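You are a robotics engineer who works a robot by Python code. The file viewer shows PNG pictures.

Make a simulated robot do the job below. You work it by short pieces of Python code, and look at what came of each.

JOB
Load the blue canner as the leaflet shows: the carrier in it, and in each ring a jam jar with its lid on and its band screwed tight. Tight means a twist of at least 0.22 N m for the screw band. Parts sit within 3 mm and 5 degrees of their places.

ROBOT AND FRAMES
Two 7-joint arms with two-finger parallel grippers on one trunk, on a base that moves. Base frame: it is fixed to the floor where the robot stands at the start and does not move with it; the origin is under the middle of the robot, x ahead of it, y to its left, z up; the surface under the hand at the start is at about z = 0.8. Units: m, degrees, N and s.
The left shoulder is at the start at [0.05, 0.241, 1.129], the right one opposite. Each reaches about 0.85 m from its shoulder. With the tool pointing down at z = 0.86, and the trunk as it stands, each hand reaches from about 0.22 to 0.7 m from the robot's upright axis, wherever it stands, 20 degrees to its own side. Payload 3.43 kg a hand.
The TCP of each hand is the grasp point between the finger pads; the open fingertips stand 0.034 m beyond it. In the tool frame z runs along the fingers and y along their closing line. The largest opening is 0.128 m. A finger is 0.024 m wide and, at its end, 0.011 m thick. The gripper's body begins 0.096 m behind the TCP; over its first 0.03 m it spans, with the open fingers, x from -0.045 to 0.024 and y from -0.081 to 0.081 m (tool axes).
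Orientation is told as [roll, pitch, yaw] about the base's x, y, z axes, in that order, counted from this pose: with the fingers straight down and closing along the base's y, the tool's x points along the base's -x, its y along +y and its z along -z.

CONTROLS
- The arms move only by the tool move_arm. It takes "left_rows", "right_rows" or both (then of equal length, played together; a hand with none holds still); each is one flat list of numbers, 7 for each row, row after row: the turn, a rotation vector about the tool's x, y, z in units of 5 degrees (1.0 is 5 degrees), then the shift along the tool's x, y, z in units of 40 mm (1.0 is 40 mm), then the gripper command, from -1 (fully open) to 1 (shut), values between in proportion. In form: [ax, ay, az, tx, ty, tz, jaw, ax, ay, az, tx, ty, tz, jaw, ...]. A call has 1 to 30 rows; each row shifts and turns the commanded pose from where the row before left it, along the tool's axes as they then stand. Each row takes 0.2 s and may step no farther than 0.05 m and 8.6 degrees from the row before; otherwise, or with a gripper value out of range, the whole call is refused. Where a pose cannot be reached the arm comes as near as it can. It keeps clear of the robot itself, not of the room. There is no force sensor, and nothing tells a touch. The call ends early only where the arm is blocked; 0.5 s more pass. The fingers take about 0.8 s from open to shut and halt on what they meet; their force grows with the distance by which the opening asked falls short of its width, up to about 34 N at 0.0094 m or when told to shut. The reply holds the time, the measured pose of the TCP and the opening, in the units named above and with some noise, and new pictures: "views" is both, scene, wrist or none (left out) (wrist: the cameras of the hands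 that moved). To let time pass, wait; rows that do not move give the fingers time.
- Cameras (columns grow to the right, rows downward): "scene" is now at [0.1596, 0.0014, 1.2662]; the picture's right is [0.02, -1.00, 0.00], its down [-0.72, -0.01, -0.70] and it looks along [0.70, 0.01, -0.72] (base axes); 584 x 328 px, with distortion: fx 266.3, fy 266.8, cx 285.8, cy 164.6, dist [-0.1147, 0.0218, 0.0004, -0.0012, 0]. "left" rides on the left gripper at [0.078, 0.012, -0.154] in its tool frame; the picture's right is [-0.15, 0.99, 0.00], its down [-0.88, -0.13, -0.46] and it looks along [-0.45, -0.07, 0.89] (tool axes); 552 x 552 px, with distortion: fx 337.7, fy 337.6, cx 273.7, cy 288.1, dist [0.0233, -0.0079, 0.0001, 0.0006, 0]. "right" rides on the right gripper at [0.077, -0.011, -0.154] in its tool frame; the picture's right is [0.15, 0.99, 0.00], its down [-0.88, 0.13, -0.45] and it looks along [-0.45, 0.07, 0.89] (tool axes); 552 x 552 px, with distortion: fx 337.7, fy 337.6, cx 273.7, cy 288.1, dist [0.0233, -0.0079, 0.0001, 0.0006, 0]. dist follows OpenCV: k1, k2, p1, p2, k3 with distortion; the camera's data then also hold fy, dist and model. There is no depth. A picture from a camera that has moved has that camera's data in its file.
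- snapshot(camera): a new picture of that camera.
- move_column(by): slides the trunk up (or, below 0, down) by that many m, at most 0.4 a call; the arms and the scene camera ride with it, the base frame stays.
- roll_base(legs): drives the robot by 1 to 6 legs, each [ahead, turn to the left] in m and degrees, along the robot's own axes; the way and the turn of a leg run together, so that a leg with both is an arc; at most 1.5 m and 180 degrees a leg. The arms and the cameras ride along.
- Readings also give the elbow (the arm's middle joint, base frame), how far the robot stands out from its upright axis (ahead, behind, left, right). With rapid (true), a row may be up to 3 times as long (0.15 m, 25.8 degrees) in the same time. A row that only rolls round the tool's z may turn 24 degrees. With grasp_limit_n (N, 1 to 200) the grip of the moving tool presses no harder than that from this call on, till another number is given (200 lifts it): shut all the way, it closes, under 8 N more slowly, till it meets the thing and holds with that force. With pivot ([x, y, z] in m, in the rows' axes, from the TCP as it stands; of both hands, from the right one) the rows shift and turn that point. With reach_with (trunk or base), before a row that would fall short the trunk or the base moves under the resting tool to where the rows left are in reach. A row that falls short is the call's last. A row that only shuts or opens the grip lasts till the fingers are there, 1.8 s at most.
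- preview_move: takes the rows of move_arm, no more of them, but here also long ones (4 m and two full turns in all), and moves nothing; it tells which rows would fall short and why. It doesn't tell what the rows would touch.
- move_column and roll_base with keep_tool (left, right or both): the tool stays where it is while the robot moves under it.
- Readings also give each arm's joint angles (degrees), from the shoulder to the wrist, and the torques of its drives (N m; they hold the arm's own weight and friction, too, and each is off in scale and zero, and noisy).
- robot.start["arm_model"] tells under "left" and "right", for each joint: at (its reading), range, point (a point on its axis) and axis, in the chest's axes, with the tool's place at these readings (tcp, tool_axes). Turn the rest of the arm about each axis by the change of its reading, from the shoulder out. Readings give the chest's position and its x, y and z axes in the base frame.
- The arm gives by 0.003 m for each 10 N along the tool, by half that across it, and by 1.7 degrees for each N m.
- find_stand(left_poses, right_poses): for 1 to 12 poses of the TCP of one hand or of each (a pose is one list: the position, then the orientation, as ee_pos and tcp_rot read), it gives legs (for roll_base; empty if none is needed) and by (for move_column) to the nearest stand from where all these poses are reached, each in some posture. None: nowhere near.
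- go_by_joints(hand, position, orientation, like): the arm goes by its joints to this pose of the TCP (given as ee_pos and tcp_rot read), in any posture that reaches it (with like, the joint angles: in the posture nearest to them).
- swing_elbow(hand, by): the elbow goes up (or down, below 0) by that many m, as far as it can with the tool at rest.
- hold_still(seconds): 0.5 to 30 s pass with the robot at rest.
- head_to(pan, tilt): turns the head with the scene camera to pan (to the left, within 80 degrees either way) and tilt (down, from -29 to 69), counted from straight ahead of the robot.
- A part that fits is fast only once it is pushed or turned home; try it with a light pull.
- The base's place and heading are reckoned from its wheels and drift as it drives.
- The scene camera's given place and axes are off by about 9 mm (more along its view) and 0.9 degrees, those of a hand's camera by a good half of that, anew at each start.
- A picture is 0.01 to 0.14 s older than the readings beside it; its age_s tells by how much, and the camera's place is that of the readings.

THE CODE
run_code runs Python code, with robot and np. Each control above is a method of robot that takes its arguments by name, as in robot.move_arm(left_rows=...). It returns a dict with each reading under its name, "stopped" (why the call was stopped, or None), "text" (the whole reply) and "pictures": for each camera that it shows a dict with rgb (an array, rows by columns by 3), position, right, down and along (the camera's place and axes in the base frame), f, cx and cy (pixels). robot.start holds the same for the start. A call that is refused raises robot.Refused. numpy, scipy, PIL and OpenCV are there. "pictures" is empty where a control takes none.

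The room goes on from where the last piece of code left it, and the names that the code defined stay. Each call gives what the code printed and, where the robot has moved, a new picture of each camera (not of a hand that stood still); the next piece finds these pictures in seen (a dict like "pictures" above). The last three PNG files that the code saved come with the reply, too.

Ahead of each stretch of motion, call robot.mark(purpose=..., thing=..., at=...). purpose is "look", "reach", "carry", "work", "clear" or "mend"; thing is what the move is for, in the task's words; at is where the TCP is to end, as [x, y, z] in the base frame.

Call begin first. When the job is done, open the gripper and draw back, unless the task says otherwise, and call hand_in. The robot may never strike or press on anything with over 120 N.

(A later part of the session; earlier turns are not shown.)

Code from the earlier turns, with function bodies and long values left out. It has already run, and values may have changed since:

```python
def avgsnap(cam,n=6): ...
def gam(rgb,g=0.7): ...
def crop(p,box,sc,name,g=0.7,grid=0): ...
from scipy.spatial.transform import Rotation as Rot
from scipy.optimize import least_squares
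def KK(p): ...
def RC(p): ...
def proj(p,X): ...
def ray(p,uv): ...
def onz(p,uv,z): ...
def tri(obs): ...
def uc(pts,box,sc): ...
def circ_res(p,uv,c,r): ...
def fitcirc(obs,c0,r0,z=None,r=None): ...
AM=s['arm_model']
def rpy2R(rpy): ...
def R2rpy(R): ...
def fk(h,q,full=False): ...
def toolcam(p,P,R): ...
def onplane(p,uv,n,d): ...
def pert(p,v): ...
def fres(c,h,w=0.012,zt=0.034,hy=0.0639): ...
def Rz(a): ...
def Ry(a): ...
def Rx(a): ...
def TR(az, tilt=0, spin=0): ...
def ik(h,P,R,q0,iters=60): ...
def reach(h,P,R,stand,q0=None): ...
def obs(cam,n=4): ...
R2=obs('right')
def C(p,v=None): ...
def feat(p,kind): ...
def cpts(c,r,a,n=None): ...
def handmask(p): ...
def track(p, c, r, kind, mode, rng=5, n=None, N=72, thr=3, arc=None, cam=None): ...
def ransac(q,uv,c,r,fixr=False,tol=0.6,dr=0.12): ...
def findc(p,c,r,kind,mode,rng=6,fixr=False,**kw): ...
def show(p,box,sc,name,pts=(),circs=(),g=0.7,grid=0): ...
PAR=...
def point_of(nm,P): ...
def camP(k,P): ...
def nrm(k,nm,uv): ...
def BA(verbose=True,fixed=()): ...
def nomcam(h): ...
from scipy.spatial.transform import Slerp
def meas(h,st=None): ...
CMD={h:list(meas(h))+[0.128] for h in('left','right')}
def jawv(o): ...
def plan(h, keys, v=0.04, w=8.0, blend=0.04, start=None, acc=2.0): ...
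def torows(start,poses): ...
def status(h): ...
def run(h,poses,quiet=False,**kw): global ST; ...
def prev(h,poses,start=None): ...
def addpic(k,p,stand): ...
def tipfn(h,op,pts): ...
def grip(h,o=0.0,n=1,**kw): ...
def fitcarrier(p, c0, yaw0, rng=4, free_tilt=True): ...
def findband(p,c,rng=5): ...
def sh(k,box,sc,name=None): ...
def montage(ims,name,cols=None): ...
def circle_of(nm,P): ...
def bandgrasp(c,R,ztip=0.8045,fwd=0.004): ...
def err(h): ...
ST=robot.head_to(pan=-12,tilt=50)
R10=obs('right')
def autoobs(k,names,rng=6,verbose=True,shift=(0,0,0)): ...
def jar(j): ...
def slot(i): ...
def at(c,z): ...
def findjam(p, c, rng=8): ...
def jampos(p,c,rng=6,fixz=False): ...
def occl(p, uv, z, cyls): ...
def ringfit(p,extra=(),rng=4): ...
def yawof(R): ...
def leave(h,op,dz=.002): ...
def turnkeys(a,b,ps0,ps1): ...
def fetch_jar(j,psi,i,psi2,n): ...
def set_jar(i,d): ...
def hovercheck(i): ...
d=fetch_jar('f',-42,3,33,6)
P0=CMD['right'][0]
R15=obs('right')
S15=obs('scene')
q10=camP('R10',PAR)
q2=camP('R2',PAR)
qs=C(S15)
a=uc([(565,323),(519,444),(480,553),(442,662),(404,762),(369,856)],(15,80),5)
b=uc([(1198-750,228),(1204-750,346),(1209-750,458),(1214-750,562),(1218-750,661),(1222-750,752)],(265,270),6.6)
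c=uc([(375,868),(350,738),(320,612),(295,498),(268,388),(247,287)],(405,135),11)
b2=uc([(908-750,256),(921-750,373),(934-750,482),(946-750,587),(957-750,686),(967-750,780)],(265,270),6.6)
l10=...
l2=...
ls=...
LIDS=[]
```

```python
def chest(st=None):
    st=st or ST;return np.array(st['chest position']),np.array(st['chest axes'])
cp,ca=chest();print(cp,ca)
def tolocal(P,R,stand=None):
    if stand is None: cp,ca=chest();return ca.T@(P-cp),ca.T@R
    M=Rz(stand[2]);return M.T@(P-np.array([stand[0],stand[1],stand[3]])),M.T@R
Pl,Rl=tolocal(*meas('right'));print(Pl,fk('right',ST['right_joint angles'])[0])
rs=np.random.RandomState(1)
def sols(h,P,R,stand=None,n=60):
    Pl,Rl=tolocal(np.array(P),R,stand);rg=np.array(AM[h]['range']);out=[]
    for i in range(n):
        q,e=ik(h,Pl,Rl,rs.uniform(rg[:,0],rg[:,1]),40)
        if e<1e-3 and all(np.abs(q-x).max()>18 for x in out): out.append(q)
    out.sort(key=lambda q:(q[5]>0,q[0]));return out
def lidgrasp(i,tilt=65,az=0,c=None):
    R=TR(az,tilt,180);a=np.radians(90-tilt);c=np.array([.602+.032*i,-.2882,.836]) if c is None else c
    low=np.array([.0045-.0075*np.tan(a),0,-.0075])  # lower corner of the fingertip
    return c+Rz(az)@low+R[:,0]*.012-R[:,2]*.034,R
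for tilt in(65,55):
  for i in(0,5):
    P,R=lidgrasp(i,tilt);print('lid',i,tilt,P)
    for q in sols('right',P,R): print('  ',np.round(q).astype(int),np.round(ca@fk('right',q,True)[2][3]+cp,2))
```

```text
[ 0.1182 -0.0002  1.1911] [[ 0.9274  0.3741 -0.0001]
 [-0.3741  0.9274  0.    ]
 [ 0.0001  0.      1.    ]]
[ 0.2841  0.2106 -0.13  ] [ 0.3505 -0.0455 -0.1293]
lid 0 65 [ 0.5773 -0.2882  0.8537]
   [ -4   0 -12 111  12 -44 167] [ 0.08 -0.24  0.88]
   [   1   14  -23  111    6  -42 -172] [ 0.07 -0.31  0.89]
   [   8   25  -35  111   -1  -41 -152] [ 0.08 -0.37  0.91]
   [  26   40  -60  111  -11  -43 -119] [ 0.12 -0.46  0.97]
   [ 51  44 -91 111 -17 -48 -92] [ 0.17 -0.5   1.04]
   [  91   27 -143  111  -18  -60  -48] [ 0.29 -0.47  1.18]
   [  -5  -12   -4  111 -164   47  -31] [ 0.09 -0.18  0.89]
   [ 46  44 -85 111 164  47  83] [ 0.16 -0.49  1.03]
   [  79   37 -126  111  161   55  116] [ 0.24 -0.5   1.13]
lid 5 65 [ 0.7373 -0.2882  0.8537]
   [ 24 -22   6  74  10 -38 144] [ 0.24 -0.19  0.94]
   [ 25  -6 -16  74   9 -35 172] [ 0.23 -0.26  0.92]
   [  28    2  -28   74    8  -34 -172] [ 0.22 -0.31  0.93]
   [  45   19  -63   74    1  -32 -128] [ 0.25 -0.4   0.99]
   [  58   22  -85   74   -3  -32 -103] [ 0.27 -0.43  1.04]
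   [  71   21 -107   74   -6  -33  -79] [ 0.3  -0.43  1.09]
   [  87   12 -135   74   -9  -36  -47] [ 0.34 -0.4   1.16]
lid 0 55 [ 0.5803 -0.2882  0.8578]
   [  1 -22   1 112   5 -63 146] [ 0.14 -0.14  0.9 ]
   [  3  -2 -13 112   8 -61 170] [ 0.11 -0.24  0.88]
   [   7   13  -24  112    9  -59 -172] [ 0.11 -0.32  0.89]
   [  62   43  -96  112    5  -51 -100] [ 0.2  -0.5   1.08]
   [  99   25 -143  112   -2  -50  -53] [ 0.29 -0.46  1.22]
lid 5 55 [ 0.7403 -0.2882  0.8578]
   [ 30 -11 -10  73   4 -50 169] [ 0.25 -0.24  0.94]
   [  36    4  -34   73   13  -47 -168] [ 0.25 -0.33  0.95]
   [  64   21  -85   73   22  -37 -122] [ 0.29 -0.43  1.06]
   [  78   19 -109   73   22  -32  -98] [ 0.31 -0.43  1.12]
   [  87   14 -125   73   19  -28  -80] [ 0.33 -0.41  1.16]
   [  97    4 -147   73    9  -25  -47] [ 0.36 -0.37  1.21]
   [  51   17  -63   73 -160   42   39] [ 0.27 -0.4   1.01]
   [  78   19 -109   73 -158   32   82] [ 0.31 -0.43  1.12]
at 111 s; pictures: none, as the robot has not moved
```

```python
def chest(st=None):
    st=st or ST;return np.array(st['chest position']),np.array(st['chest axes']).T
cp,ca=chest()
Pl,Rl=tolocal(*meas('right'));print(Pl,fk('right',ST['right_joint angles'])[0])
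for tilt in(65,55):
  for i in(0,5):
    P,R=lidgrasp(i,tilt);print('lid',i,tilt,P)
    for q in sols('right',P,R): print('  ',np.round(q).astype(int),np.round(ca@fk('right',q,True)[2][3]+cp,2))
for i,az in((0,60),(1,93),(2,153),(3,200),(4,93),(4,273),(5,153),(5,310)):
    R=TR(az,25,0);P=at(slot(i),.91)-R[:,2]*.027;print('slot',i,az)
    for q in sols('right',P,R,n=25): print('  ',np.round(q).astype(int),np.round(ca@fk('right',q,True)[2][3]+cp,2))
```

```text
[ 0.3508 -0.0455 -0.13  ] [ 0.3505 -0.0455 -0.1293]
lid 0 65 [ 0.5773 -0.2882  0.8537]
   [-66  94 -10 134 -44 -80 -44] [ 0.39 -0.48  1.18]
   [ -58   28   17  134  -31  -32 -109] [ 0.11 -0.43  1.03]
   [ -52   13   22  134   -9  -26 -142] [ 0.07 -0.36  0.99]
   [ -47    2   27  134   13  -26 -171] [ 0.06 -0.3   0.97]
   [-42  -7  32 134  26 -30 169] [ 0.06 -0.25  0.95]
   [-31 -20  43 134  41 -40 143] [ 0.09 -0.17  0.93]
   [-29  91 -45 134 -45 -77 -47] [ 0.38 -0.49  1.18]
   [ 25  91 -99 134 -45 -77 -47] [ 0.37 -0.49  1.17]
   [  53   91 -126  134  -45  -76  -48] [ 0.37 -0.49  1.17]
   [  65  -20  138  134   28 -103   66] [ 0.46 -0.02  1.05]
   [  73   91 -146  134  -45  -76  -48] [ 0.37 -0.49  1.17]
   [139  89 147 134 -45 -77 -47] [ 0.38 -0.49  1.18]
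   [-66  94 -10 134 136  80 136] [ 0.39 -0.48  1.18]
   [-56  23  18 134 155  29  61] [ 0.09 -0.41  1.02]
   [ -45   -1   29  134 -162   27    1] [ 0.06 -0.28  0.96]
   [ -29  -23   45  134 -137   42  -41] [ 0.1  -0.15  0.93]
   [  62  -23  135  134 -150  101 -110] [ 0.45 -0.01  1.04]
   [  73   91 -146  134  135   76  132] [ 0.37 -0.49  1.17]
   [139  89 147 134 135  77 133] [ 0.38 -0.49  1.18]
   [158  89 129 134 135  77 133] [ 0.38 -0.49  1.18]
lid 5 65 [ 0.7373 -0.2882  0.8537]
   [ -27   54    3  113  -14  -40 -104] [ 0.29 -0.46  1.02]
   [ -25   40   11  113   -6  -38 -127] [ 0.25 -0.42  0.97]
   [ -17   16   24  113   11  -39 -169] [ 0.23 -0.32  0.9 ]
   [-10   4  33 113  19 -43 169] [ 0.23 -0.25  0.88]
   [ -9  80 -33 113 -24 -50 -67] [ 0.37 -0.48  1.13]
   [ -1  -7  42 113  23 -48 151] [ 0.25 -0.18  0.88]
   [ 12 -18  57 113  25 -55 130] [ 0.29 -0.1   0.9 ]
   [ 31  84 -77 114 -25 -52 -59] [ 0.4  -0.48  1.15]
   [ 49  84 -97 114 -25 -53 -57] [ 0.4  -0.48  1.16]
   [  67   84 -116  114  -25  -54  -54] [ 0.41 -0.47  1.16]
   [ 71 -19 121 113  12 -76  70] [ 0.48 -0.02  1.09]
   [  94   80 -146  114  -25  -56  -49] [ 0.43 -0.46  1.18]
   [ 94   3 147 113  -1 -79  36] [ 0.55 -0.12  1.2 ]
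   [-27  57   1 113 164  41  80] [ 0.3  -0.47  1.03]
   [-14  79 -28 113 156  49 111] [ 0.37 -0.49  1.12]
   [ -13    9   29  113 -164   41   -2] [ 0.23 -0.28  0.89]
   [   2  -10   46  113 -156   50  -35] [ 0.26 -0.16  0.88]
   [  52   84 -100  113  155   53  124] [ 0.4  -0.48  1.16]
lid 0 55 [ 0.5803 -0.2882  0.8578]
   [ -42    5   31  139   17  -47 -172] [ 0.09 -0.31  0.95]
   [-31 -10  39 139  25 -54 165] [ 0.1  -0.22  0.92]
   [-25 101 -44 139 -30 -69 -46] [ 0.4  -0.48  1.23]
   [ 34  97 -98 139 -30 -64 -55] [ 0.36 -0.5   1.21]
   [ 70 -22 131 139  12 -97  68] [ 0.47 -0.01  1.08]
   [  87  104 -146  139  -28  -58  -67] [ 0.31 -0.51  1.18]
   [  87   -1  146  139   -2 -100   41] [ 0.54 -0.09  1.16]
   [153  79 138 139 -30 -69 -45] [ 0.4  -0.48  1.23]
   [-64  49  20 139 164  47  77] [ 0.18 -0.49  1.09]
   [ -33   -8   38  139 -155   53  -12] [ 0.1  -0.23  0.92]
   [ -18  -23   50  139 -151   63  -34] [ 0.14 -0.14  0.91]
   [ -1  98 -65 139 150  67 130] [ 0.38 -0.49  1.22]
   [ 30  97 -95 139 150  64 125] [ 0.36 -0.5   1.21]
   [148  77 142 139 150  70 136] [ 0.41 -0.47  1.23]
lid 5 55 [ 0.7403 -0.2882  0.8578]
   [-58 102  12 115  -7 -47 -58] [ 0.43 -0.46  1.21]
   [-16  82 -18 115   0 -45 -85] [ 0.37 -0.49  1.14]
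   [ -12   22   24  115   15  -56 -168] [ 0.26 -0.33  0.91]
   [ -1   3  36 115  15 -62 167] [ 0.27 -0.22  0.88]
   [  3  85 -40 115  -2 -46 -79] [ 0.39 -0.48  1.15]
   [ 30 -21  68 115   8 -70 124] [ 0.36 -0.06  0.94]
   [ 31  87 -70 115  -3 -46 -75] [ 0.39 -0.48  1.16]
   [  60   87 -100  115   -3  -46  -73] [ 0.4  -0.48  1.17]
   [ 90 -10 131 115  -9 -69  59] [ 0.52 -0.05  1.18]
   [104   6 147 115 -13 -65  35] [ 0.55 -0.13  1.25]
   [ 105   85 -147  115   -5  -46  -68] [ 0.41 -0.47  1.18]
   [  -9   15   27  115 -164   58    4] [ 0.26 -0.3   0.9 ]
slot 0 60
   [  29  -23  -14  100   -6 -111  -20] [ 0.35 -0.03  0.95]
   [  42    3  -37  100   28 -105   11] [ 0.46 -0.13  0.97]
   [ 55  16 -56 100  46 -93  26] [ 0.52 -0.17  1.03]
   [ 80  24 -86 100  65 -72  40] [ 0.56 -0.2   1.14]
   [ 126    2 -144  100  107  -21   45] [ 0.49 -0.11  1.36]
   [  66   21  -69  100 -124   84 -146] [ 0.54 -0.19  1.08]
   [ 120    8 -136  100  -84   30 -131] [ 0.52 -0.13  1.34]
slot 1 93
   [ 54  10 -56  99  56 -92  -1] [ 0.51 -0.14  1.02]
   [ 129   -7 -146   99  164  -16  -32] [ 0.47 -0.07  1.37]
   [  32  -18  -24   99 -164  115  148] [ 0.37 -0.05  0.95]
   [  46    3  -46   99 -134  100  172] [ 0.47 -0.12  0.99]
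   [  75   18  -80   99 -107   73 -172] [ 0.55 -0.17  1.11]
   [ 113    9 -125   99  -73   33 -172] [ 0.54 -0.13  1.3 ]
   [ 124    0 -139   99  -45   20  171] [ 0.5  -0.09  1.35]
slot 2 153
   [  52    6  -51   94   73 -108  -58] [ 0.5  -0.13  1.01]
   [ 121    0 -138   94  164  -43  -91] [ 0.5  -0.09  1.34]
   [  47    1  -44   94 -115  115  119] [ 0.47 -0.11  0.99]
   [ 70  15 -73  94 -89  88 125] [ 0.54 -0.16  1.09]
   [ 116    5 -131   94  -30   46   98] [ 0.52 -0.11  1.32]
   [ 127   -8 -147   94    5   42   73] [ 0.47 -0.06  1.36]
slot 3 200
   [ 68  16 -71  93 -85 109  81] [ 0.54 -0.16  1.08]
   [ 90  18 -98  93 -66  88  75] [ 0.56 -0.16  1.19]
slot 4 93
   [  33   34  -32  126   64 -102  -12] [ 0.46 -0.3   0.98]
   [  39   40  -39  126 -112   95  172] [ 0.48 -0.32  1.01]
slot 4 273
   [  90   11  -98   91   94 -107 -171] [ 0.56 -0.13  1.19]
   [ 128  -14 -147   91  144  -66  167] [ 0.45 -0.04  1.36]
   [ 108    6 -119   91  -68   88    5] [ 0.54 -0.11  1.28]
   [ 128  -14 -147   91  -36   65  -13] [ 0.45 -0.04  1.36]
slot 5 153
   [  62   18  -47   72   79 -109  -85] [ 0.54 -0.18  1.06]
   [ 73  25 -70  72  97 -96 -85] [ 0.56 -0.21  1.12]
   [ 90  27 -98  72 117 -81 -89] [ 0.57 -0.21  1.19]
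slot 5 310
   [  80    7  -85   83   66 -113  144] [ 0.55 -0.11  1.14]
   [ 125  -16 -147   83  130  -62  137] [ 0.45 -0.02  1.35]
   [  79    7  -84   83 -116  114  -37] [ 0.54 -0.11  1.13]
   [ 104    3 -116   83  -86   88  -32] [ 0.53 -0.09  1.26]
at 111 s; pictures: none, as the robot has not moved
```

```python
def ikpath(h,poses,q0,stand=None,qref=None):
    q=np.array(q0,float);Q=[];E=[]
    for p in poses:
        Pl,Rl=tolocal(p[0],p[1],stand);q,e=ik(h,Pl,Rl,q);Q.append(q);E.append(e)
    Q=np.array(Q);return Q,max(E)
def lidplace(i,az,z,tilt=65):
    Pg,Rg=lidgrasp(0,tilt);o=Rg.T@(np.array([.602,-.2882,.836])-Pg);R=TR(az,90-tilt,0);return at(slot(i),z)-R@o,R
def lidcarry(k,i,az,tilt=65,start=None):
    Pg,Rg=lidgrasp(k,tilt);Pp,Rp=lidplace(i,az,.967,tilt)
    mid=Slerp([0,1],Rot.from_matrix([Rg,Rp]))
    a=Pg+[0,0,.035]
    return [(a,Rg),(at(a+(Pp-a)*.25,1.0),mid(.3).as_matrix()),(at(a+(Pp-a)*.6,1.045),mid(.7).as_matrix()),(at(Pp,1.04),Rp),(Pp,Rp)]
AZ={0:65,1:110,2:153,3:195,4:95,5:153}
for hd in(12,8,3):
    stand=(.118,0,hd,1.19);print('heading',hd)
    for k,i in enumerate((0,1,2,3,4,5)):
        Pg,Rg=lidgrasp(k);Pl,Rl=tolocal(Pg,Rg,stand);q,e=ik('right',Pl,Rl,[20,60,-50,120,-30,-55,-70])
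        ps=plan('right',lidcarry(k,i,AZ[i])+[lidplace(i,AZ[i],.908)],start=[Pg,Rg,.07])
        Q,e=ikpath('right',ps,q,stand);print(k,i,len(ps),round(e,4),np.round(q).astype(int),np.round(Q[-1]).astype(int),'q4max',Q[:,3].max().round(),'|q6|min',abs(Q[:,5]).min().round(),'step',abs(np.diff(Q,axis=0)).max().round())
```

```text
heading 12
0 0 23 0.0934 [ -2  82 -57 132 -39 -65 -64] [  45   -6  -41   90   30 -101    0] q4max 144.0 |q6|min 65.0 step 35.0
1 1 21 0.0109 [  3  80 -56 128 -33 -61 -68] [ 61  -1 -61  81  67 -89 -28] q4max 144.0 |q6|min 61.0 step 26.0
2 2 20 0.0001 [  7  77 -55 124 -29 -57 -71] [ 65   0 -67  82  84 -97 -64] q4max 144.0 |q6|min 57.0 step 18.0
3 3 19 0.0 [ 12  74 -54 119 -24 -53 -76] [  73    4  -76   81   96 -107 -104] q4max 138.0 |q6|min 53.0 step 18.0
4 4 21 0.0001 [ 16  71 -54 114 -20 -49 -80] [ 46  28 -46 116  68 -96 -17] q4max 132.0 |q6|min 50.0 step 12.0
5 5 19 0.0001 [ 21  68 -55 108 -16 -46 -84] [  71    4  -58   53   81 -105  -95] q4max 121.0 |q6|min 47.0 step 15.0
heading 8
0 0 23 0.0892 [  3  77 -57 130 -35 -61 -71] [ 49  -7 -47  86  35 -97   2] q4max 144.0 |q6|min 61.0 step 39.0
1 1 21 0.0 [  7  75 -56 126 -30 -57 -75] [ 61  -7 -60  76  65 -90 -32] q4max 143.0 |q6|min 58.0 step 16.0
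2 2 20 0.0001 [ 12  72 -56 122 -26 -54 -79] [ 65  -5 -67  77  83 -98 -67] q4max 140.0 |q6|min 54.0 step 15.0
3 3 19 0.0001 [ 17  69 -56 117 -21 -51 -83] [  74   -1  -77   76   95 -107 -107] q4max 135.0 |q6|min 51.0 step 16.0
4 4 21 0.0001 [ 22  66 -57 111 -17 -48 -86] [ 47  23 -48 112  67 -97 -19] q4max 128.0 |q6|min 48.0 step 11.0
5 5 19 0.0001 [ 27  62 -58 105 -14 -45 -90] [  73   -3  -57   44   79 -105 -100] q4max 118.0 |q6|min 45.0 step 14.0
heading 3
0 0 23 0.0001 [  9  71 -58 128 -31 -57 -80] [ 59  -7 -59  80  47 -88   7] q4max 143.0 |q6|min 58.0 step 23.0
1 1 21 0.0001 [ 14  68 -58 124 -26 -54 -83] [ 61 -14 -59  69  64 -90 -37] q4max 139.0 |q6|min 55.0 step 14.0
2 2 20 0.0 [ 19  65 -59 119 -22 -51 -87] [ 66 -12 -67  71  82 -99 -71] q4max 136.0 |q6|min 52.0 step 13.0
3 3 19 0.0001 [ 24  62 -59 113 -18 -49 -90] [  75   -8  -79   70   95 -107 -112] q4max 131.0 |q6|min 49.0 step 14.0
4 4 21 0.0001 [ 29  59 -60 107 -14 -46 -93] [ 48  16 -48 107  65 -99 -23] q4max 124.0 |q6|min 47.0 step 11.0
5 5 19 0.0001 [ 33  56 -61 101 -11 -43 -96] [  77  -15  -56   29   74 -104 -109] q4max 113.0 |q6|min 44.0 step 13.0
at 111 s; pictures: none, as the robot has not moved
```

```python
def lidcarry(k,i,az,tilt=65,Pg=None,zh=.967):
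    Pg0,Rg=lidgrasp(k,tilt);Pg=Pg0 if Pg is None else Pg;Pp,Rp=lidplace(i,az,zh,tilt)
    a=Pg+[0,0,.028];dy=(az-180)
    def Rm(tl,f): return Rz(dy*f)@TR(0,tl,180)
    return [(a,Rg),(a+[.012,.06,.04],Rm(tilt-25,.05)),(at(a+(Pp-a)*.42,1.02),Rm(tilt-65,.5)),(at(a+(Pp-a)*.78,1.035),Rm(tilt-85,.9)),(at(Pp,1.03),Rp),(Pp,Rp)]
ORDER=(3,2,5,1,4,0)
for hd,cz in((22,1.19),(15,1.19),(10,1.19),(15,1.23)):
    stand=(.118,0,hd,cz);print('heading',hd,cz)
    for k,i in enumerate(ORDER):
        Pg,Rg=lidgrasp(k);Pl,Rl=tolocal(Pg,Rg,stand);q,e=ik('right',Pl,Rl,[20,60,-50,120,-30,-55,-70])
        ps=plan('right',lidcarry(k,i,AZ[i])+[lidplace(i,AZ[i],.908)],start=[Pg,Rg,.07],blend=.02)
        Q,e=ikpath('right',ps,q,stand);print(k,i,len(ps),round(e,4),np.round(q).astype(int),np.round(Q[-1]).astype(int),'q4max',Q[:,3].max().round(),'|q6|min',abs(Q[:,5]).min().round(),'step',abs(np.diff(Q,axis=0)).max().round())
```

```text
heading 22 1.19
0 3 20 0.086 [-15  91 -59 134 -45 -77 -47] [ -66  147   59  113  128  -64 -110] q4max 144.0 |q6|min 32.0 step 35.0
1 2 21 0.0001 [-11  91 -57 131 -40 -72 -49] [ 64  14 -66  94  86 -94 -56] q4max 144.0 |q6|min 62.0 step 23.0
2 5 20 0.0001 [ -7  90 -55 128 -36 -66 -51] [  68   23  -60   71   89 -102  -86] q4max 138.0 |q6|min 60.0 step 21.0
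3 1 23 0.0001 [ -2  88 -53 124 -32 -61 -54] [ 62  14 -62  93  71 -86 -19] q4max 132.0 |q6|min 58.0 step 21.0
4 4 23 0.0001 [  2  86 -52 119 -28 -56 -58] [ 46  47 -49 125  74 -86  -8] q4max 127.0 |q6|min 55.0 step 20.0
5 0 26 0.0001 [  6  83 -51 114 -24 -51 -63] [ 59  20 -60 101  53 -89  24] q4max 121.0 |q6|min 51.0 step 20.0
heading 15 1.19
0 3 20 0.0058 [ -6  85 -58 133 -41 -68 -59] [  73    8  -76   85   96 -106 -102] q4max 144.0 |q6|min 65.0 step 22.0
1 2 21 0.0 [ -1  83 -56 129 -36 -64 -62] [ 66   5 -68  86  87 -95 -61] q4max 140.0 |q6|min 63.0 step 21.0
2 5 20 0.0001 [  3  81 -54 125 -31 -59 -65] [  72   11  -62   59   87 -102  -92] q4max 134.0 |q6|min 59.0 step 20.0
3 1 23 0.0001 [  8  79 -53 121 -27 -55 -69] [ 64   5 -64  85  71 -86 -25] q4max 128.0 |q6|min 55.0 step 20.0
4 4 23 0.0001 [ 12  76 -53 115 -23 -51 -74] [ 52  38 -54 119  73 -88 -12] q4max 122.0 |q6|min 51.0 step 19.0
5 0 26 0.0 [ 17  72 -52 110 -19 -47 -79] [ 59  10 -60  94  50 -89  17] q4max 116.0 |q6|min 47.0 step 18.0
heading 10 1.19
0 3 20 0.0001 [  0  79 -57 131 -37 -63 -68] [  74    2  -77   79   96 -106 -106] q4max 142.0 |q6|min 63.0 step 20.0
1 2 21 0.0 [  5  77 -56 127 -32 -59 -71] [ 67  -2 -69  80  86 -95 -65] q4max 136.0 |q6|min 59.0 step 20.0
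2 5 20 0.0001 [ 10  75 -55 123 -27 -55 -75] [  74    2  -63   49   86 -102  -97] q4max 130.0 |q6|min 56.0 step 19.0
3 1 23 0.0001 [ 15  72 -55 118 -23 -52 -79] [ 64  -3 -63  78  69 -87 -29] q4max 125.0 |q6|min 52.0 step 18.0
4 4 23 0.0 [ 19  68 -55 112 -19 -48 -83] [ 53  31 -55 114  72 -89 -15] q4max 118.0 |q6|min 49.0 step 17.0
5 0 26 0.0 [ 24  65 -56 106 -15 -45 -87] [ 59   3 -59  88  49 -89  13] q4max 112.0 |q6|min 46.0 step 16.0
heading 15 1.23
0 3 20 0.0001 [ -7  78 -58 126 -45 -66 -58] [  66    8  -74   83   89 -106 -104] q4max 141.0 |q6|min 65.0 step 20.0
1 2 21 0.0001 [ -3  77 -57 122 -41 -62 -61] [ 59   4 -65  84  78 -96 -65] q4max 136.0 |q6|min 62.0 step 20.0
2 5 20 0.0001 [  1  75 -55 118 -36 -57 -64] [  66    9  -58   57   80 -102  -95] q4max 130.0 |q6|min 58.0 step 19.0
3 1 23 0.0001 [  5  73 -54 114 -33 -53 -67] [ 55   2 -59  83  62 -88 -30] q4max 124.0 |q6|min 53.0 step 19.0
4 4 23 0.0 [ 10  70 -53 109 -29 -49 -71] [ 40  34 -47 117  64 -90 -18] q4max 119.0 |q6|min 49.0 step 19.0
5 0 26 0.0 [ 15  67 -54 103 -25 -45 -75] [ 49   7 -54  92  41 -90  11] q4max 111.0 |q6|min 46.0 step 18.0
at 111 s; pictures: none, as the robot has not moved
```

```python
stand=(.118,0,10,1.191);M=Rz(10);o0=np.array([.118,0,1.191])
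q0=np.array(ST['right_joint angles'])
for Pt,tl in(([.60,-.275,.95],65),([.575,-.285,.93],65),([.62,-.28,.98],65)):
    Rt=TR(0,tl,180);Pl,Rl=tolocal(np.array(Pt),Rt,stand)
    for seed in([40,75,-90,135,-35,-60,-65],[0,75,-50,135,-35,-60,-65]):
        q1,e=ik('right',Pl,Rl,seed);print(Pt,np.round(q1),round(e,4),M@fk('right',q1,True)[2][3]+o0)
    q1,e=ik('right',Pl,Rl,[40,75,-90,135,-35,-60,-65])
    for t in np.linspace(0,1,11):
        P,R,pts,_=fk('right',q0+(q1-q0)*t,True);print('   ',round(t,1),np.round(M@(P+R[:,2]*.034)+o0,3),'wrist',np.round(M@pts[5]+o0,2))
```

```text
[0.6, -0.275, 0.95] [ 46.  88. -86. 143. -16. -65. -76.] 0.0 [ 0.2838 -0.5298  1.1722]
[0.6, -0.275, 0.95] [  6.  88. -46. 143. -16. -65. -78.] 0.0 [ 0.2791 -0.5305  1.1666]
    0.0 [0.471 0.016 1.028] wrist [0.47 0.02 1.3 ]
    0.1 [0.43  0.053 1.012] wrist [ 0.49 -0.02  1.27]
    0.2 [0.403 0.088 1.021] wrist [ 0.5  -0.05  1.23]
    0.3 [0.401 0.115 1.045] wrist [ 0.51 -0.08  1.2 ]
    0.4 [0.426 0.128 1.073] wrist [ 0.51 -0.11  1.16]
    0.5 [0.475 0.122 1.09 ] wrist [ 0.5  -0.14  1.13]
    0.6 [0.538 0.089 1.089] wrist [ 0.48 -0.17  1.11]
    0.7 [0.598 0.03  1.065] wrist [ 0.46 -0.2   1.08]
    0.8 [ 0.641 -0.055  1.024] wrist [ 0.44 -0.23  1.07]
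    0.9 [ 0.654 -0.16   0.976] wrist [ 0.41 -0.25  1.06]
    1.0 [ 0.631 -0.275  0.936] wrist [ 0.39 -0.27  1.05]
[0.575, -0.285, 0.93] [ 41.  90. -90. 144. -26. -66. -70.] 0.0 [ 0.2746 -0.5322  1.1774]
[0.575, -0.285, 0.93] [ -0.  90. -49. 144. -26. -66. -70.] 0.0 [ 0.2758 -0.532   1.1785]
    0.0 [0.471 0.016 1.028] wrist [0.47 0.02 1.3 ]
    0.1 [0.433 0.051 1.006] wrist [ 0.49 -0.02  1.26]
    0.2 [0.408 0.085 1.009] wrist [ 0.5  -0.05  1.22]
    0.3 [0.405 0.111 1.026] wrist [ 0.51 -0.08  1.18]
    0.4 [0.428 0.123 1.046] wrist [ 0.5  -0.12  1.15]
    0.5 [0.473 0.115 1.057] wrist [ 0.49 -0.15  1.11]
    0.6 [0.53  0.081 1.052] wrist [ 0.47 -0.18  1.08]
    0.7 [0.584 0.021 1.027] wrist [ 0.45 -0.21  1.06]
    0.8 [ 0.621 -0.064  0.989] wrist [ 0.42 -0.24  1.04]
    0.9 [ 0.63  -0.17   0.947] wrist [ 0.39 -0.26  1.03]
    1.0 [ 0.606 -0.285  0.916] wrist [ 0.36 -0.28  1.03]
[0.62, -0.28, 0.98] [ 51.  91. -82. 143.  -6. -62. -82.] 0.0 [ 0.2777 -0.5317  1.1824]
[0.62, -0.28, 0.98] [ 10.  91. -42. 143.  -7. -62. -81.] 0.0 [ 0.279  -0.5315  1.1847]
    0.0 [0.471 0.016 1.028] wrist [0.47 0.02 1.3 ]
    0.1 [0.428 0.051 1.017] wrist [ 0.49 -0.02  1.27]
    0.2 [0.401 0.086 1.032] wrist [ 0.5  -0.05  1.24]
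    0.3 [0.4   0.113 1.063] wrist [ 0.51 -0.08  1.21]
    0.4 [0.427 0.125 1.097] wrist [ 0.51 -0.12  1.18]
    0.5 [0.48  0.117 1.12 ] wrist [ 0.5  -0.15  1.16]
    0.6 [0.546 0.084 1.123] wrist [ 0.49 -0.18  1.13]
    0.7 [0.611 0.024 1.103] wrist [ 0.47 -0.21  1.11]
    0.8 [ 0.657 -0.062  1.062] wrist [ 0.45 -0.24  1.1 ]
    0.9 [ 0.673 -0.166  1.012] wrist [ 0.43 -0.26  1.09]
    1.0 [ 0.651 -0.28   0.966] wrist [ 0.41 -0.28  1.08]
at 111 s; pictures: none, as the robot has not moved
```

```python
Pg,Rg=lidgrasp(0)
robot.mark(purpose='reach',thing='lid 1',at=Pg.tolist())
ST=robot.roll_base(legs=[[0,-12]]);print(ST['robot x, y, heading'])
Pt=np.array([.59,-.285,.925]);Pl,Rl=tolocal(Pt,Rg);q1,e=ik('right',Pl,Rl,[40,75,-90,135,-35,-60,-65]);print(q1,e)
ST=robot.go_by_joints(hand='right',position=Pt.tolist(),orientation=R2rpy(Rg).tolist(),like=q1.tolist())
print(ST['stopped'])
CMD['right'][:2]=[Pt,Rg];CMD['left'][:2]=meas('left');print(status('right'))
R16=obs('right');S16=obs('scene')
show(R16,(100,60,460,400),4,'a.png',[],[(l[:3],.033,[1,0,0]) for l in LIDS])
show(S16,(0,0,584,328),2.6,'b.png',[],[(at(slot(i),.904),.03) for i in range(6)]+[circle_of('rimi',PAR)])
```

```text
[0.117, 0.0002, 10.2]
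[ 41.8896  88.7816 -89.1981 141.0013 -24.1929 -64.2799 -70.9442] 1.3828700201775707e-06
None
right t=117.1 pos [ 0.5896 -0.286   0.9247] rot [-0.3, 65.2, 179.7] open 0.0823 | err mm [-0.4 -1.  -0.3] deg [ 0.1 -0.2 -0. ] | q [44, 89, -92, 141, -24, -65, -71] tq [4.36, 6.76, 4.29, 3.67, -0.76, -0.51, -0.12]
at 117 s; pictures: scene, right, left, a.png, b.png
```

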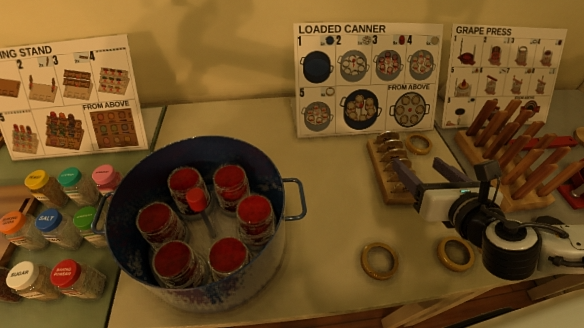

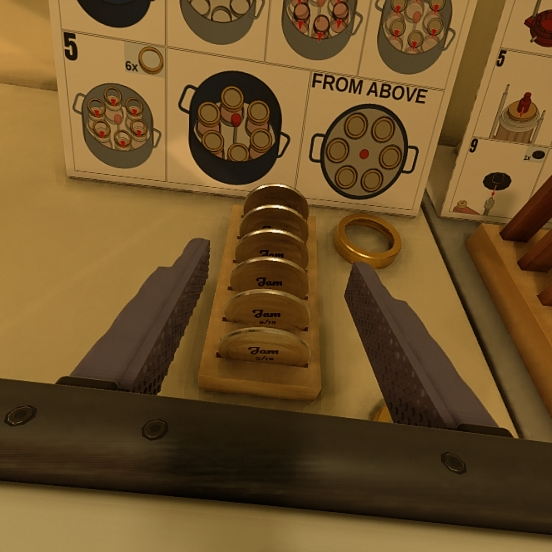

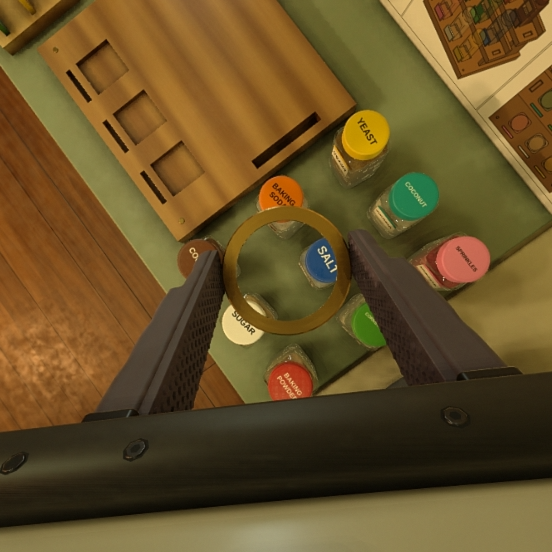

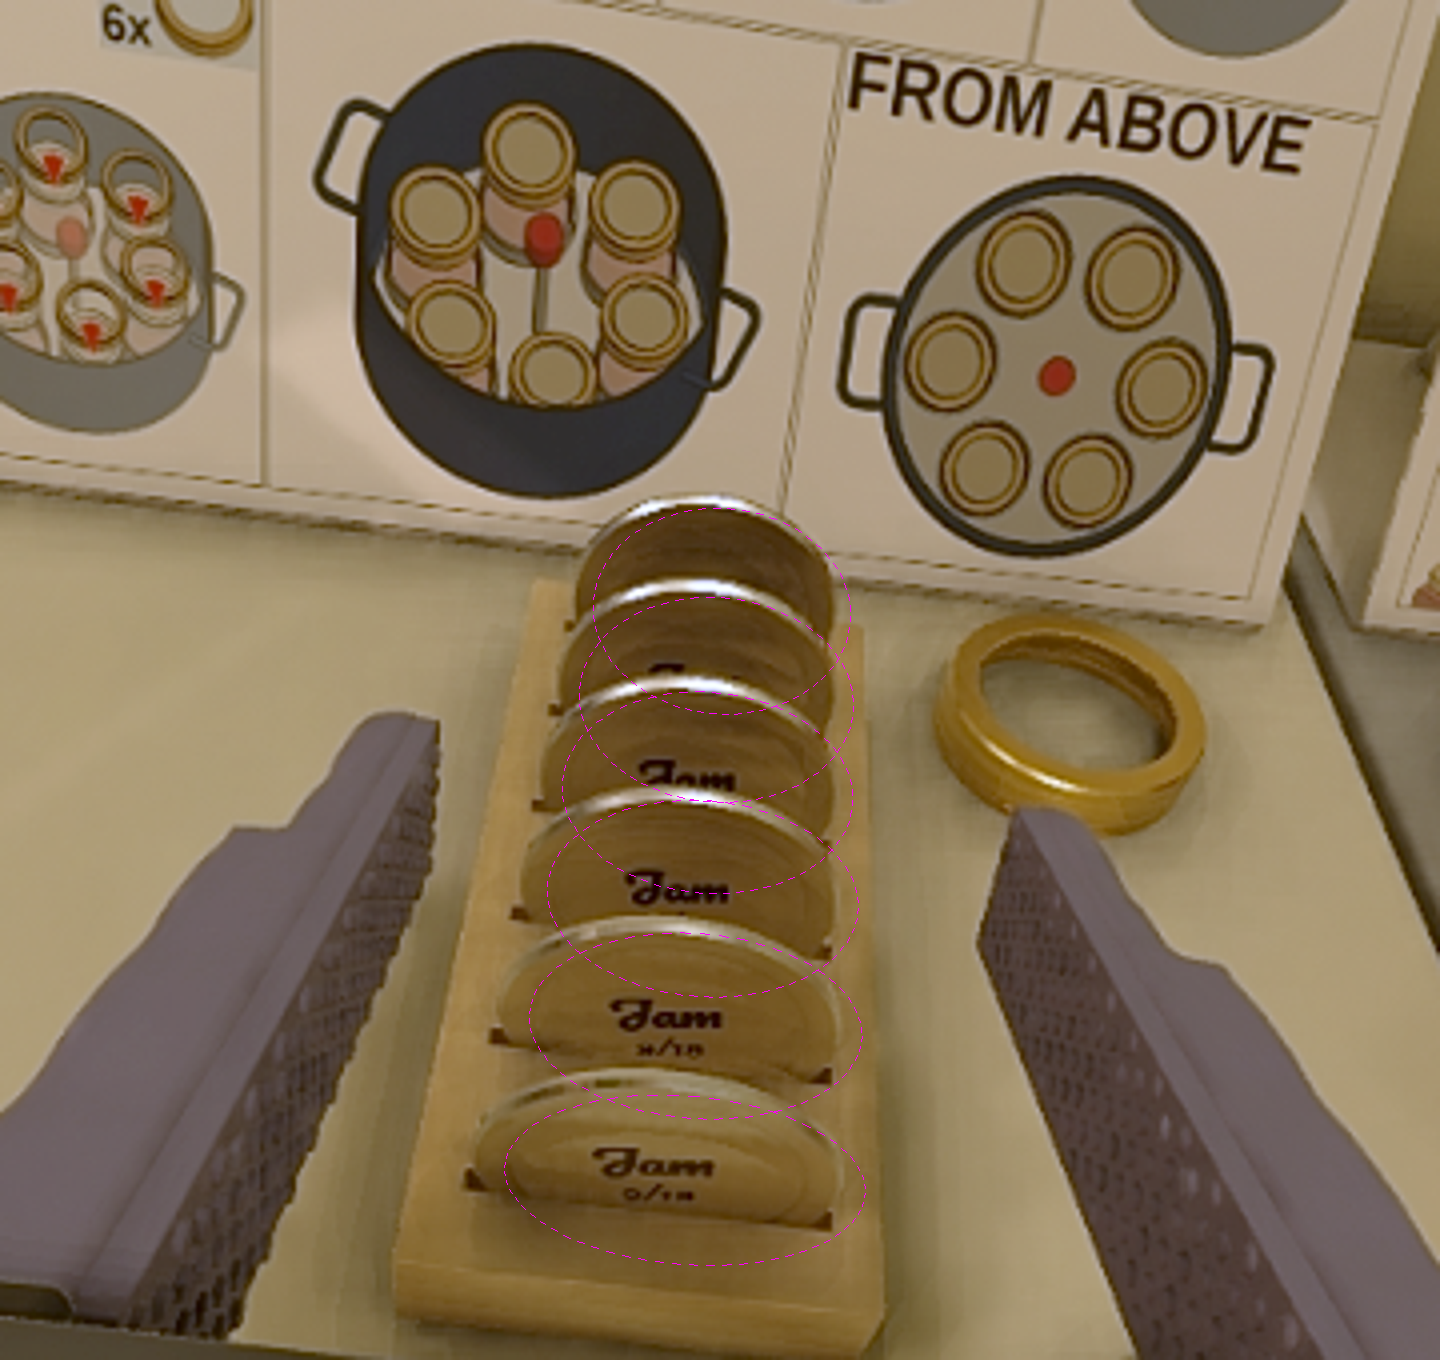

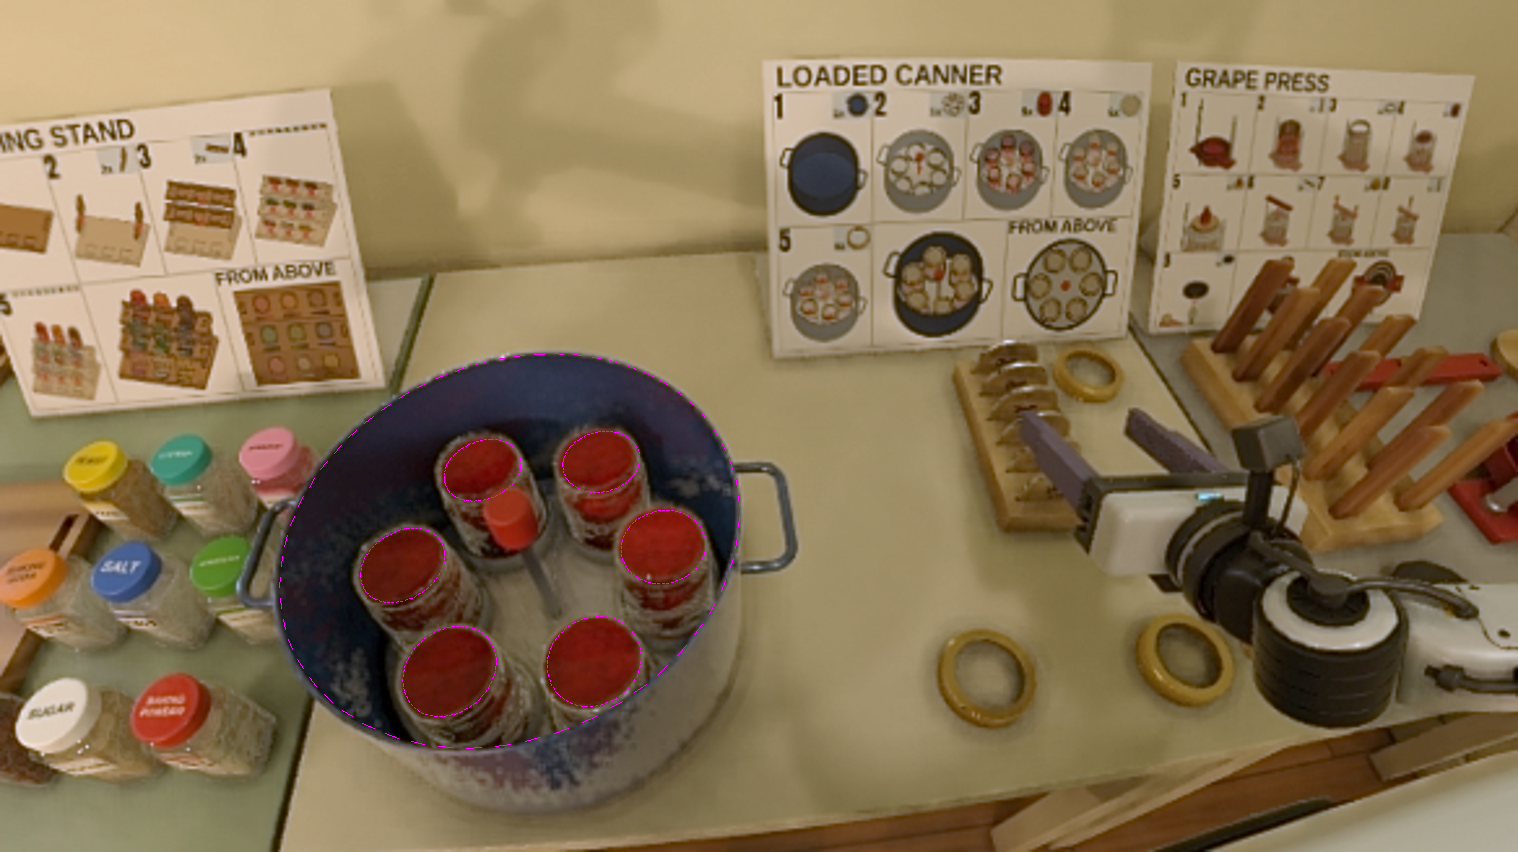

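```python
q=C(R16)
le=uc([(473,1181),(497,1036),(518,913),(538,805),(555,710),(570,626)],(100,60),4)
ends=uc([(466,1192),(830,1232),(490,1044),(830,1084),(511,919),(831,959)],(100,60),4)
for z in(.824,.826,.828):
    X=onz(q,le,z);E=onz(q,ends,z);print(z,X[:,0],X[:,1],np.diff(X[:,0]).mean(),'ends',E[:,:2].ravel())
crop(R16,(205,280,325,375),12,'a.png',grid=10)
for i in range(6):
    cj,uv,e=jampos(S16,at(slot(i),.904),rng=3,fixz=True);print(i,(cj-slot(i))[:2]*1000,e)
```

```text
0.824 [0.6041 0.6368 0.669  0.7014 0.7337 0.7659] [-0.2503 -0.2497 -0.2493 -0.2492 -0.249  -0.2488] 0.032365724895607406 ends [ 0.6017 -0.2494  0.6025 -0.3191  0.6347 -0.2486  0.6355 -0.319   0.6671 -0.248   0.6678 -0.3191]
0.826 [0.6031 0.6355 0.6674 0.6996 0.7316 0.7635] [-0.2505 -0.2499 -0.2494 -0.2494 -0.2492 -0.249 ] 0.03209179448493789 ends [ 0.6007 -0.2496  0.6015 -0.3187  0.6334 -0.2488  0.6342 -0.3186  0.6655 -0.2482  0.6663 -0.3187]
0.828 [0.6021 0.6342 0.6659 0.6977 0.7295 0.7612] [-0.2506 -0.25   -0.2496 -0.2495 -0.2493 -0.2491] 0.031817864074268364 ends [ 0.5997 -0.2497  0.6005 -0.3182  0.6322 -0.249   0.633  -0.3181  0.664  -0.2484  0.6648 -0.3183]
0 [0.8932 3.2174] 0.38
1 [-1.9803  0.2707] 0.25
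2 [-2.3338  0.2917] 0.23
3 [-1.7886  1.2609] 0.15
4 [0.9097 1.3535] 0.2
5 [0.1697 3.6208] 0.27
at 117 s; pictures: a.png
```

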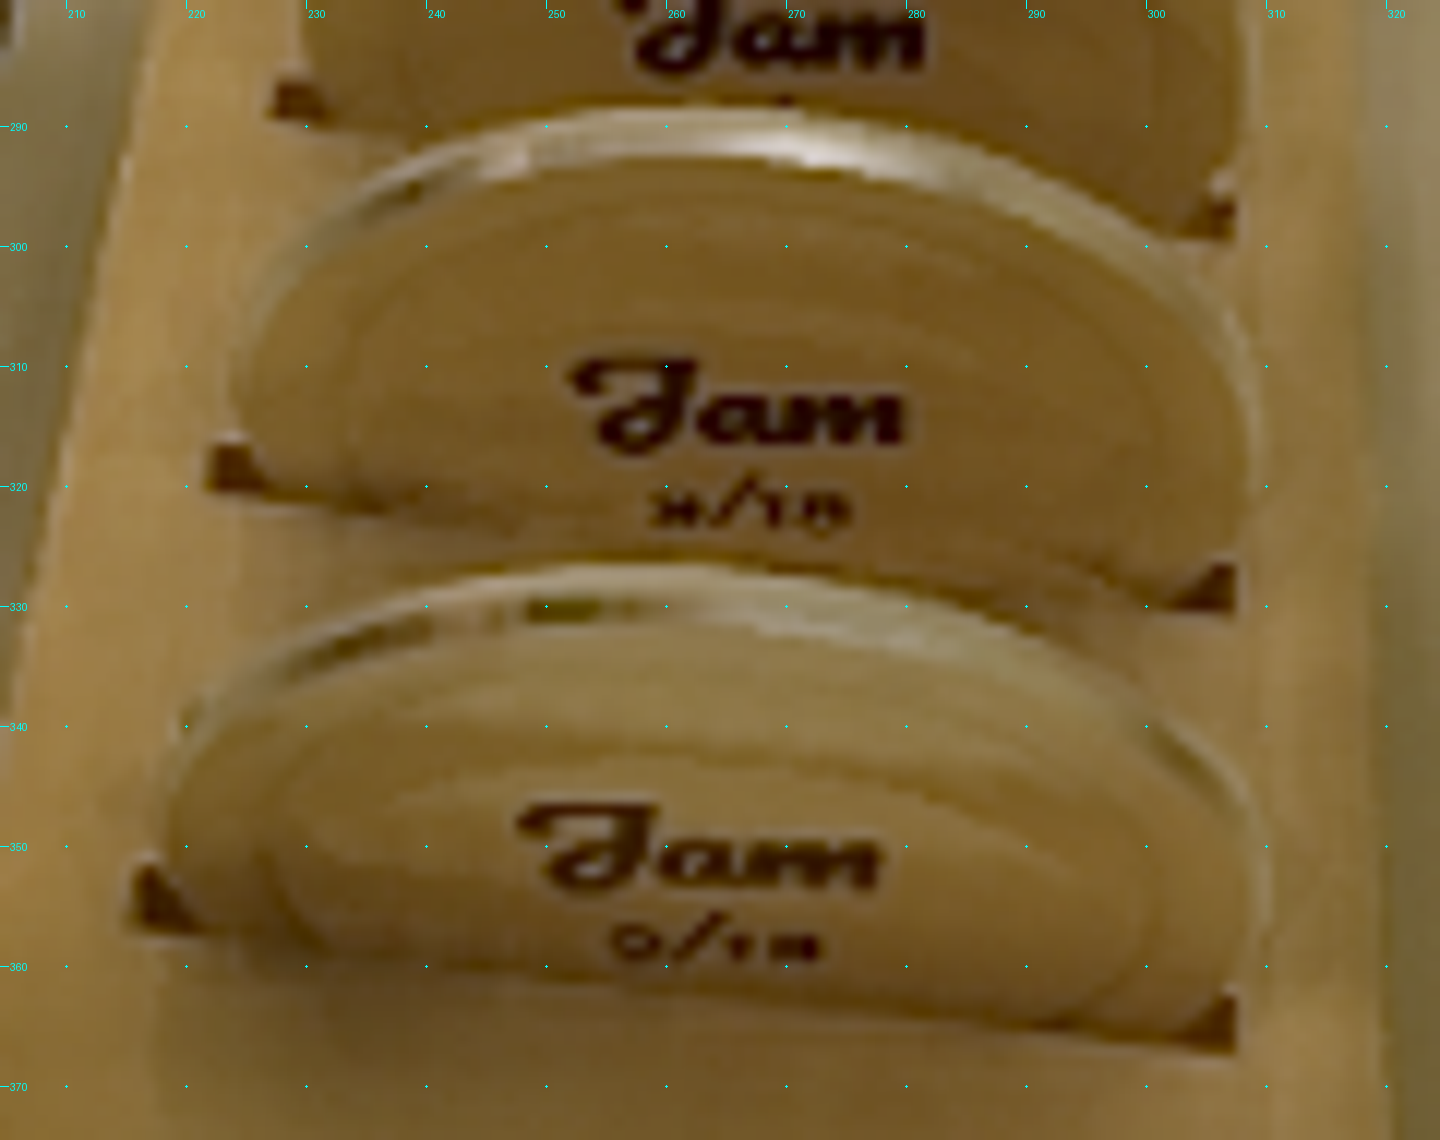

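```python
print(onplane(q,[(260,326.5)],[1,0,0],.6050),onplane(q,[(263,288.5)],[1,0,0],.6372))
def lidc(k): return np.array([.6033+.03205*k,-.2841+.0002*k,.8365])
Pg,Rg=lidgrasp(0,c=lidc(0))
run('right',plan('right',[(Pg+[-.004,0,.025]-err('right')*.7,Rg,.078),(Pg-err('right')*.7,Rg,.078)],v=.02,blend=.01))
grip('right',0.0,grasp_limit_n=15)
R17=obs('right',3);G0=meas('right')
robot.mark(purpose='carry',thing='lid 1',at=lidplace(3,195,.908)[0].tolist())
Pg=CMD['right'][0]
run('right',plan('right',[(Pg+[0,0,.028],)],v=.014))
R18=obs('right',3)
montage([crop(R17,(190,190,370,340),4.2,None,grid=20),crop(R18,(190,190,370,340),4.2,None,grid=20)],'a.png')
```

```text
[[ 0.605  -0.2777  0.8701]] [[ 0.6372 -0.277   0.8697]]
right t=118.5 pos [ 0.578 -0.284  0.854] rot [-0.3, 65.2, 179.7] open 0.0775 | err mm [-0.8 -0.6 -0.5] deg [ 0.1 -0.2 -0. ] | q [37, 80, -96, 131, -37, -68, -62] tq [4.76, 8.44, 3.69, 4.05, -0.78, -0.5, -0.09]
right t=119.9 pos [ 0.578  -0.2828  0.8548] rot [-0.3, 65.3, 179.7] open 0.0662 | err mm [-0.8  0.6  0.3] deg [ 0.1 -0.3 -0. ] | q [37, 80, -96, 132, -36, -68, -62] tq [4.53, 8.19, 3.68, 3.73, -0.69, -0.46, -0.09]
right t=121.0 pos [ 0.5793 -0.2838  0.8818] rot [-0.3, 65.2, 179.7] open 0.0662 | err mm [ 0.5 -0.4 -0.7] deg [ 0.1 -0.2 -0. ] | q [38, 84, -94, 136, -33, -67, -65] tq [4.7, 8.18, 3.82, 3.66, -0.94, -0.49, -0.03]
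at 121 s; pictures: scene, right, a.png
```

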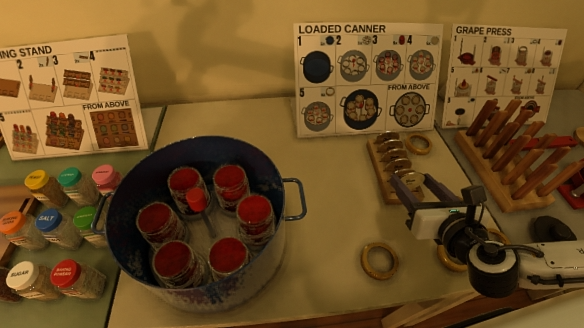

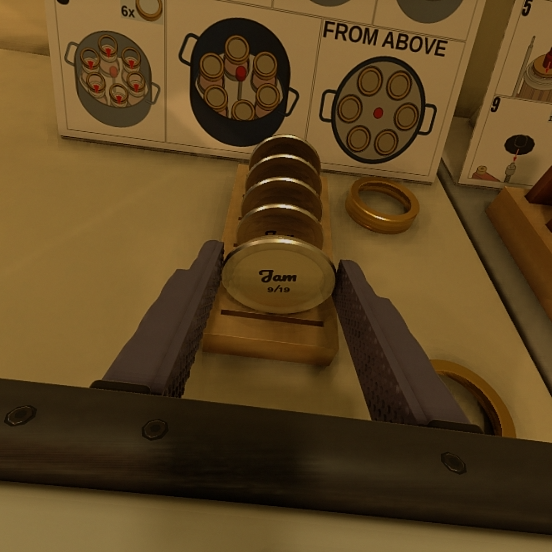

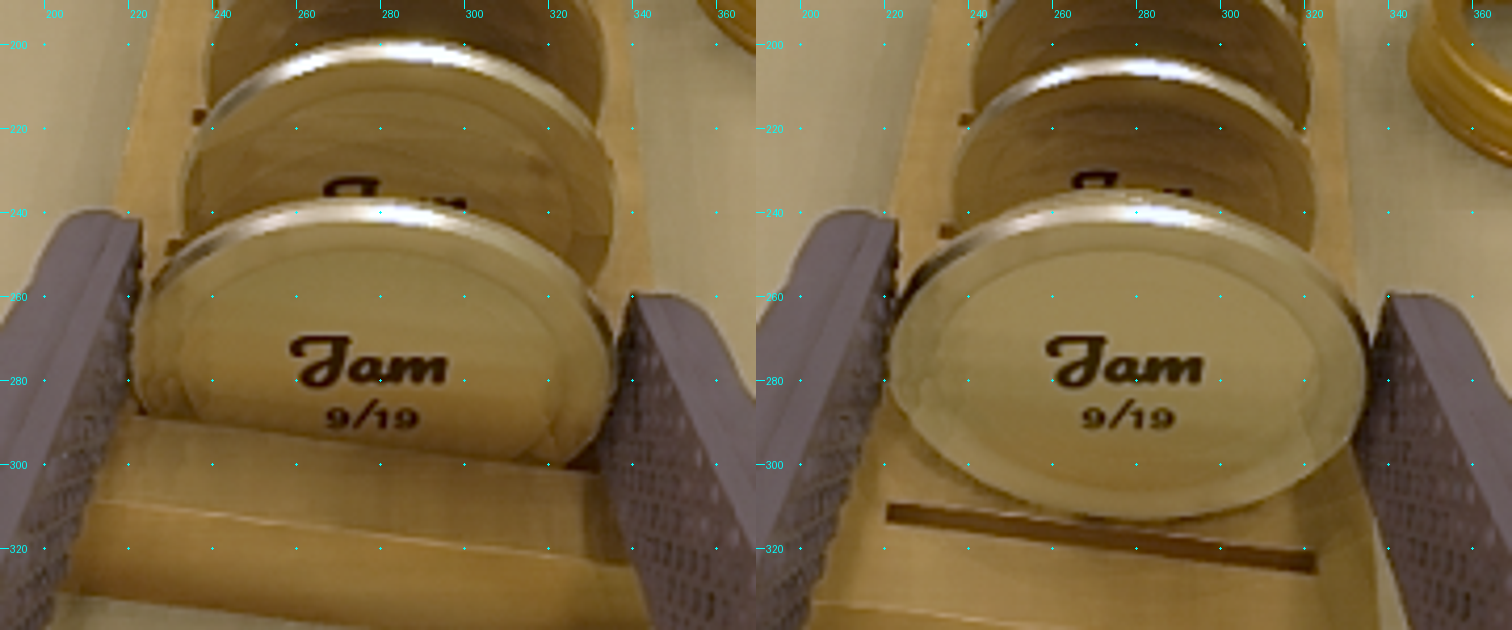

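```python
def handpts(op,h='right'):
    X=[]
    for sy in(-1,1):
        for z in np.r_[np.linspace(.034,-.008,8),np.linspace(-.0081,-.096,14)]:
            t=.011 if z>=-.008 else .0165
            X+=[[x,sy*(op/2+y),z] for x in(-.012,0,.012) for y in(0,t)]
    X+=[[x,y,z] for x in(-.045,-.02,0,.024) for y in np.linspace(-.081,.081,9) for z in(-.096,-.126)]
    X+=[[.077+x,y,-.154+z] for x in(-.03,.035) for y in(-.04,.04) for z in(-.03,.025)]
    return np.array(X)
def clearance(poses,held=None):
    best={'wall':1,'knob':1,'handle':1}
    for P,R,op in poses:
        X=handpts(max(op,.066))
        if held is not None: X=np.r_[X,held]
        W=P+X@R.T;d=W[:,:2]-[PAR['rimx'],PAR['rimy']];r=np.linalg.norm(d,axis=1)
        best['wall']=min(best['wall'],np.hypot(np.maximum(abs(r-.148)-.002,0),np.maximum(W[:,2]-.961,0)).min())
        best['knob']=min(best['knob'],np.hypot(np.maximum(r-.015,0),np.maximum(W[:,2]-.969,0)).min())
        best['handle']=min(best['handle'],np.linalg.norm(np.c_[np.maximum(abs(d[:,0]-.01)-.05,0),np.maximum(abs(d[:,1]+.168)-.02,0),np.maximum(W[:,2]-.955,0)],axis=1).min())
    return {k:round(float(v),4) for k,v in best.items()}
LID_O=Rg.T@(np.array([.602,-.2882,.836])-lidgrasp(0)[0]);LID_N=Rg.T@[-1,0,0];print(LID_O,LID_N)
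LIDPTS=cpts(LID_O,.034,np.radians(np.arange(0,360,15)),LID_N)
def lidpath(k,i,Pg):
    ks=lidcarry(k,i,AZ[i],Pg=Pg)[1:]
    if k==0: ks[0]=(ks[0][0]+[.015,0,0],ks[0][1])
    return plan('right',ks,blend=.02)
p1=lidpath(0,3,Pg);print(clearance(p1+plan('right',[lidplace(3,195,.907)],start=p1[-1]),LIDPTS))
prev('right',p1+plan('right',[lidplace(3,195,.907)],start=p1[-1]))
```

```text
[-0.0056  0.      0.0299] [-0.4226  0.     -0.9063]
{'wall': 0.0197, 'knob': 0.0219, 'handle': 0.0346}
22 rows: every row is in reach
at 121 s; pictures: scene
```

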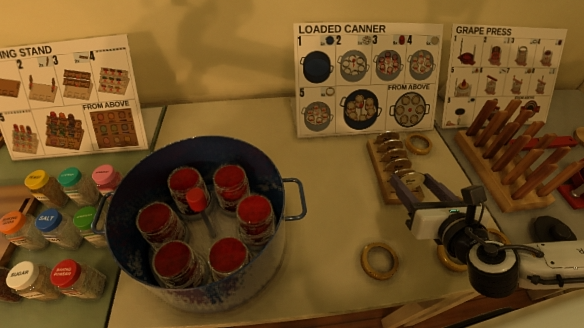

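```python
run('right',p1)
R19=obs('right');P,R=meas('right')
cl=P+R@LID_O
cj,uvj,e=jampos(R19,at(slot(3),.904),fixz=True);print(cj,e,len(uvj),cl)
show(R19,(170,210,390,420),6,'a.png',[uvj],[(cl+[0,0,.0015],.0332),(cj,.03)],g=.55,grid=20)
```

```text
right t=125.1 pos [0.4565 0.1011 0.9913] rot [0.0, -24.8, -165.0] open 0.0662 | err mm [ 0.4 -0.5 -0.4] deg [ 0.1 -0.2  0. ] | q [90, 3, -88, 80, 113, -100, -106] tq [10.9, -1.59, 5.63, 0.27, 0.35, -0.04, -0.12]
[0.4381 0.0998 0.904 ] 0.74 39 [0.4394 0.0965 0.9665]
at 125 s; pictures: scene, right, a.png
```

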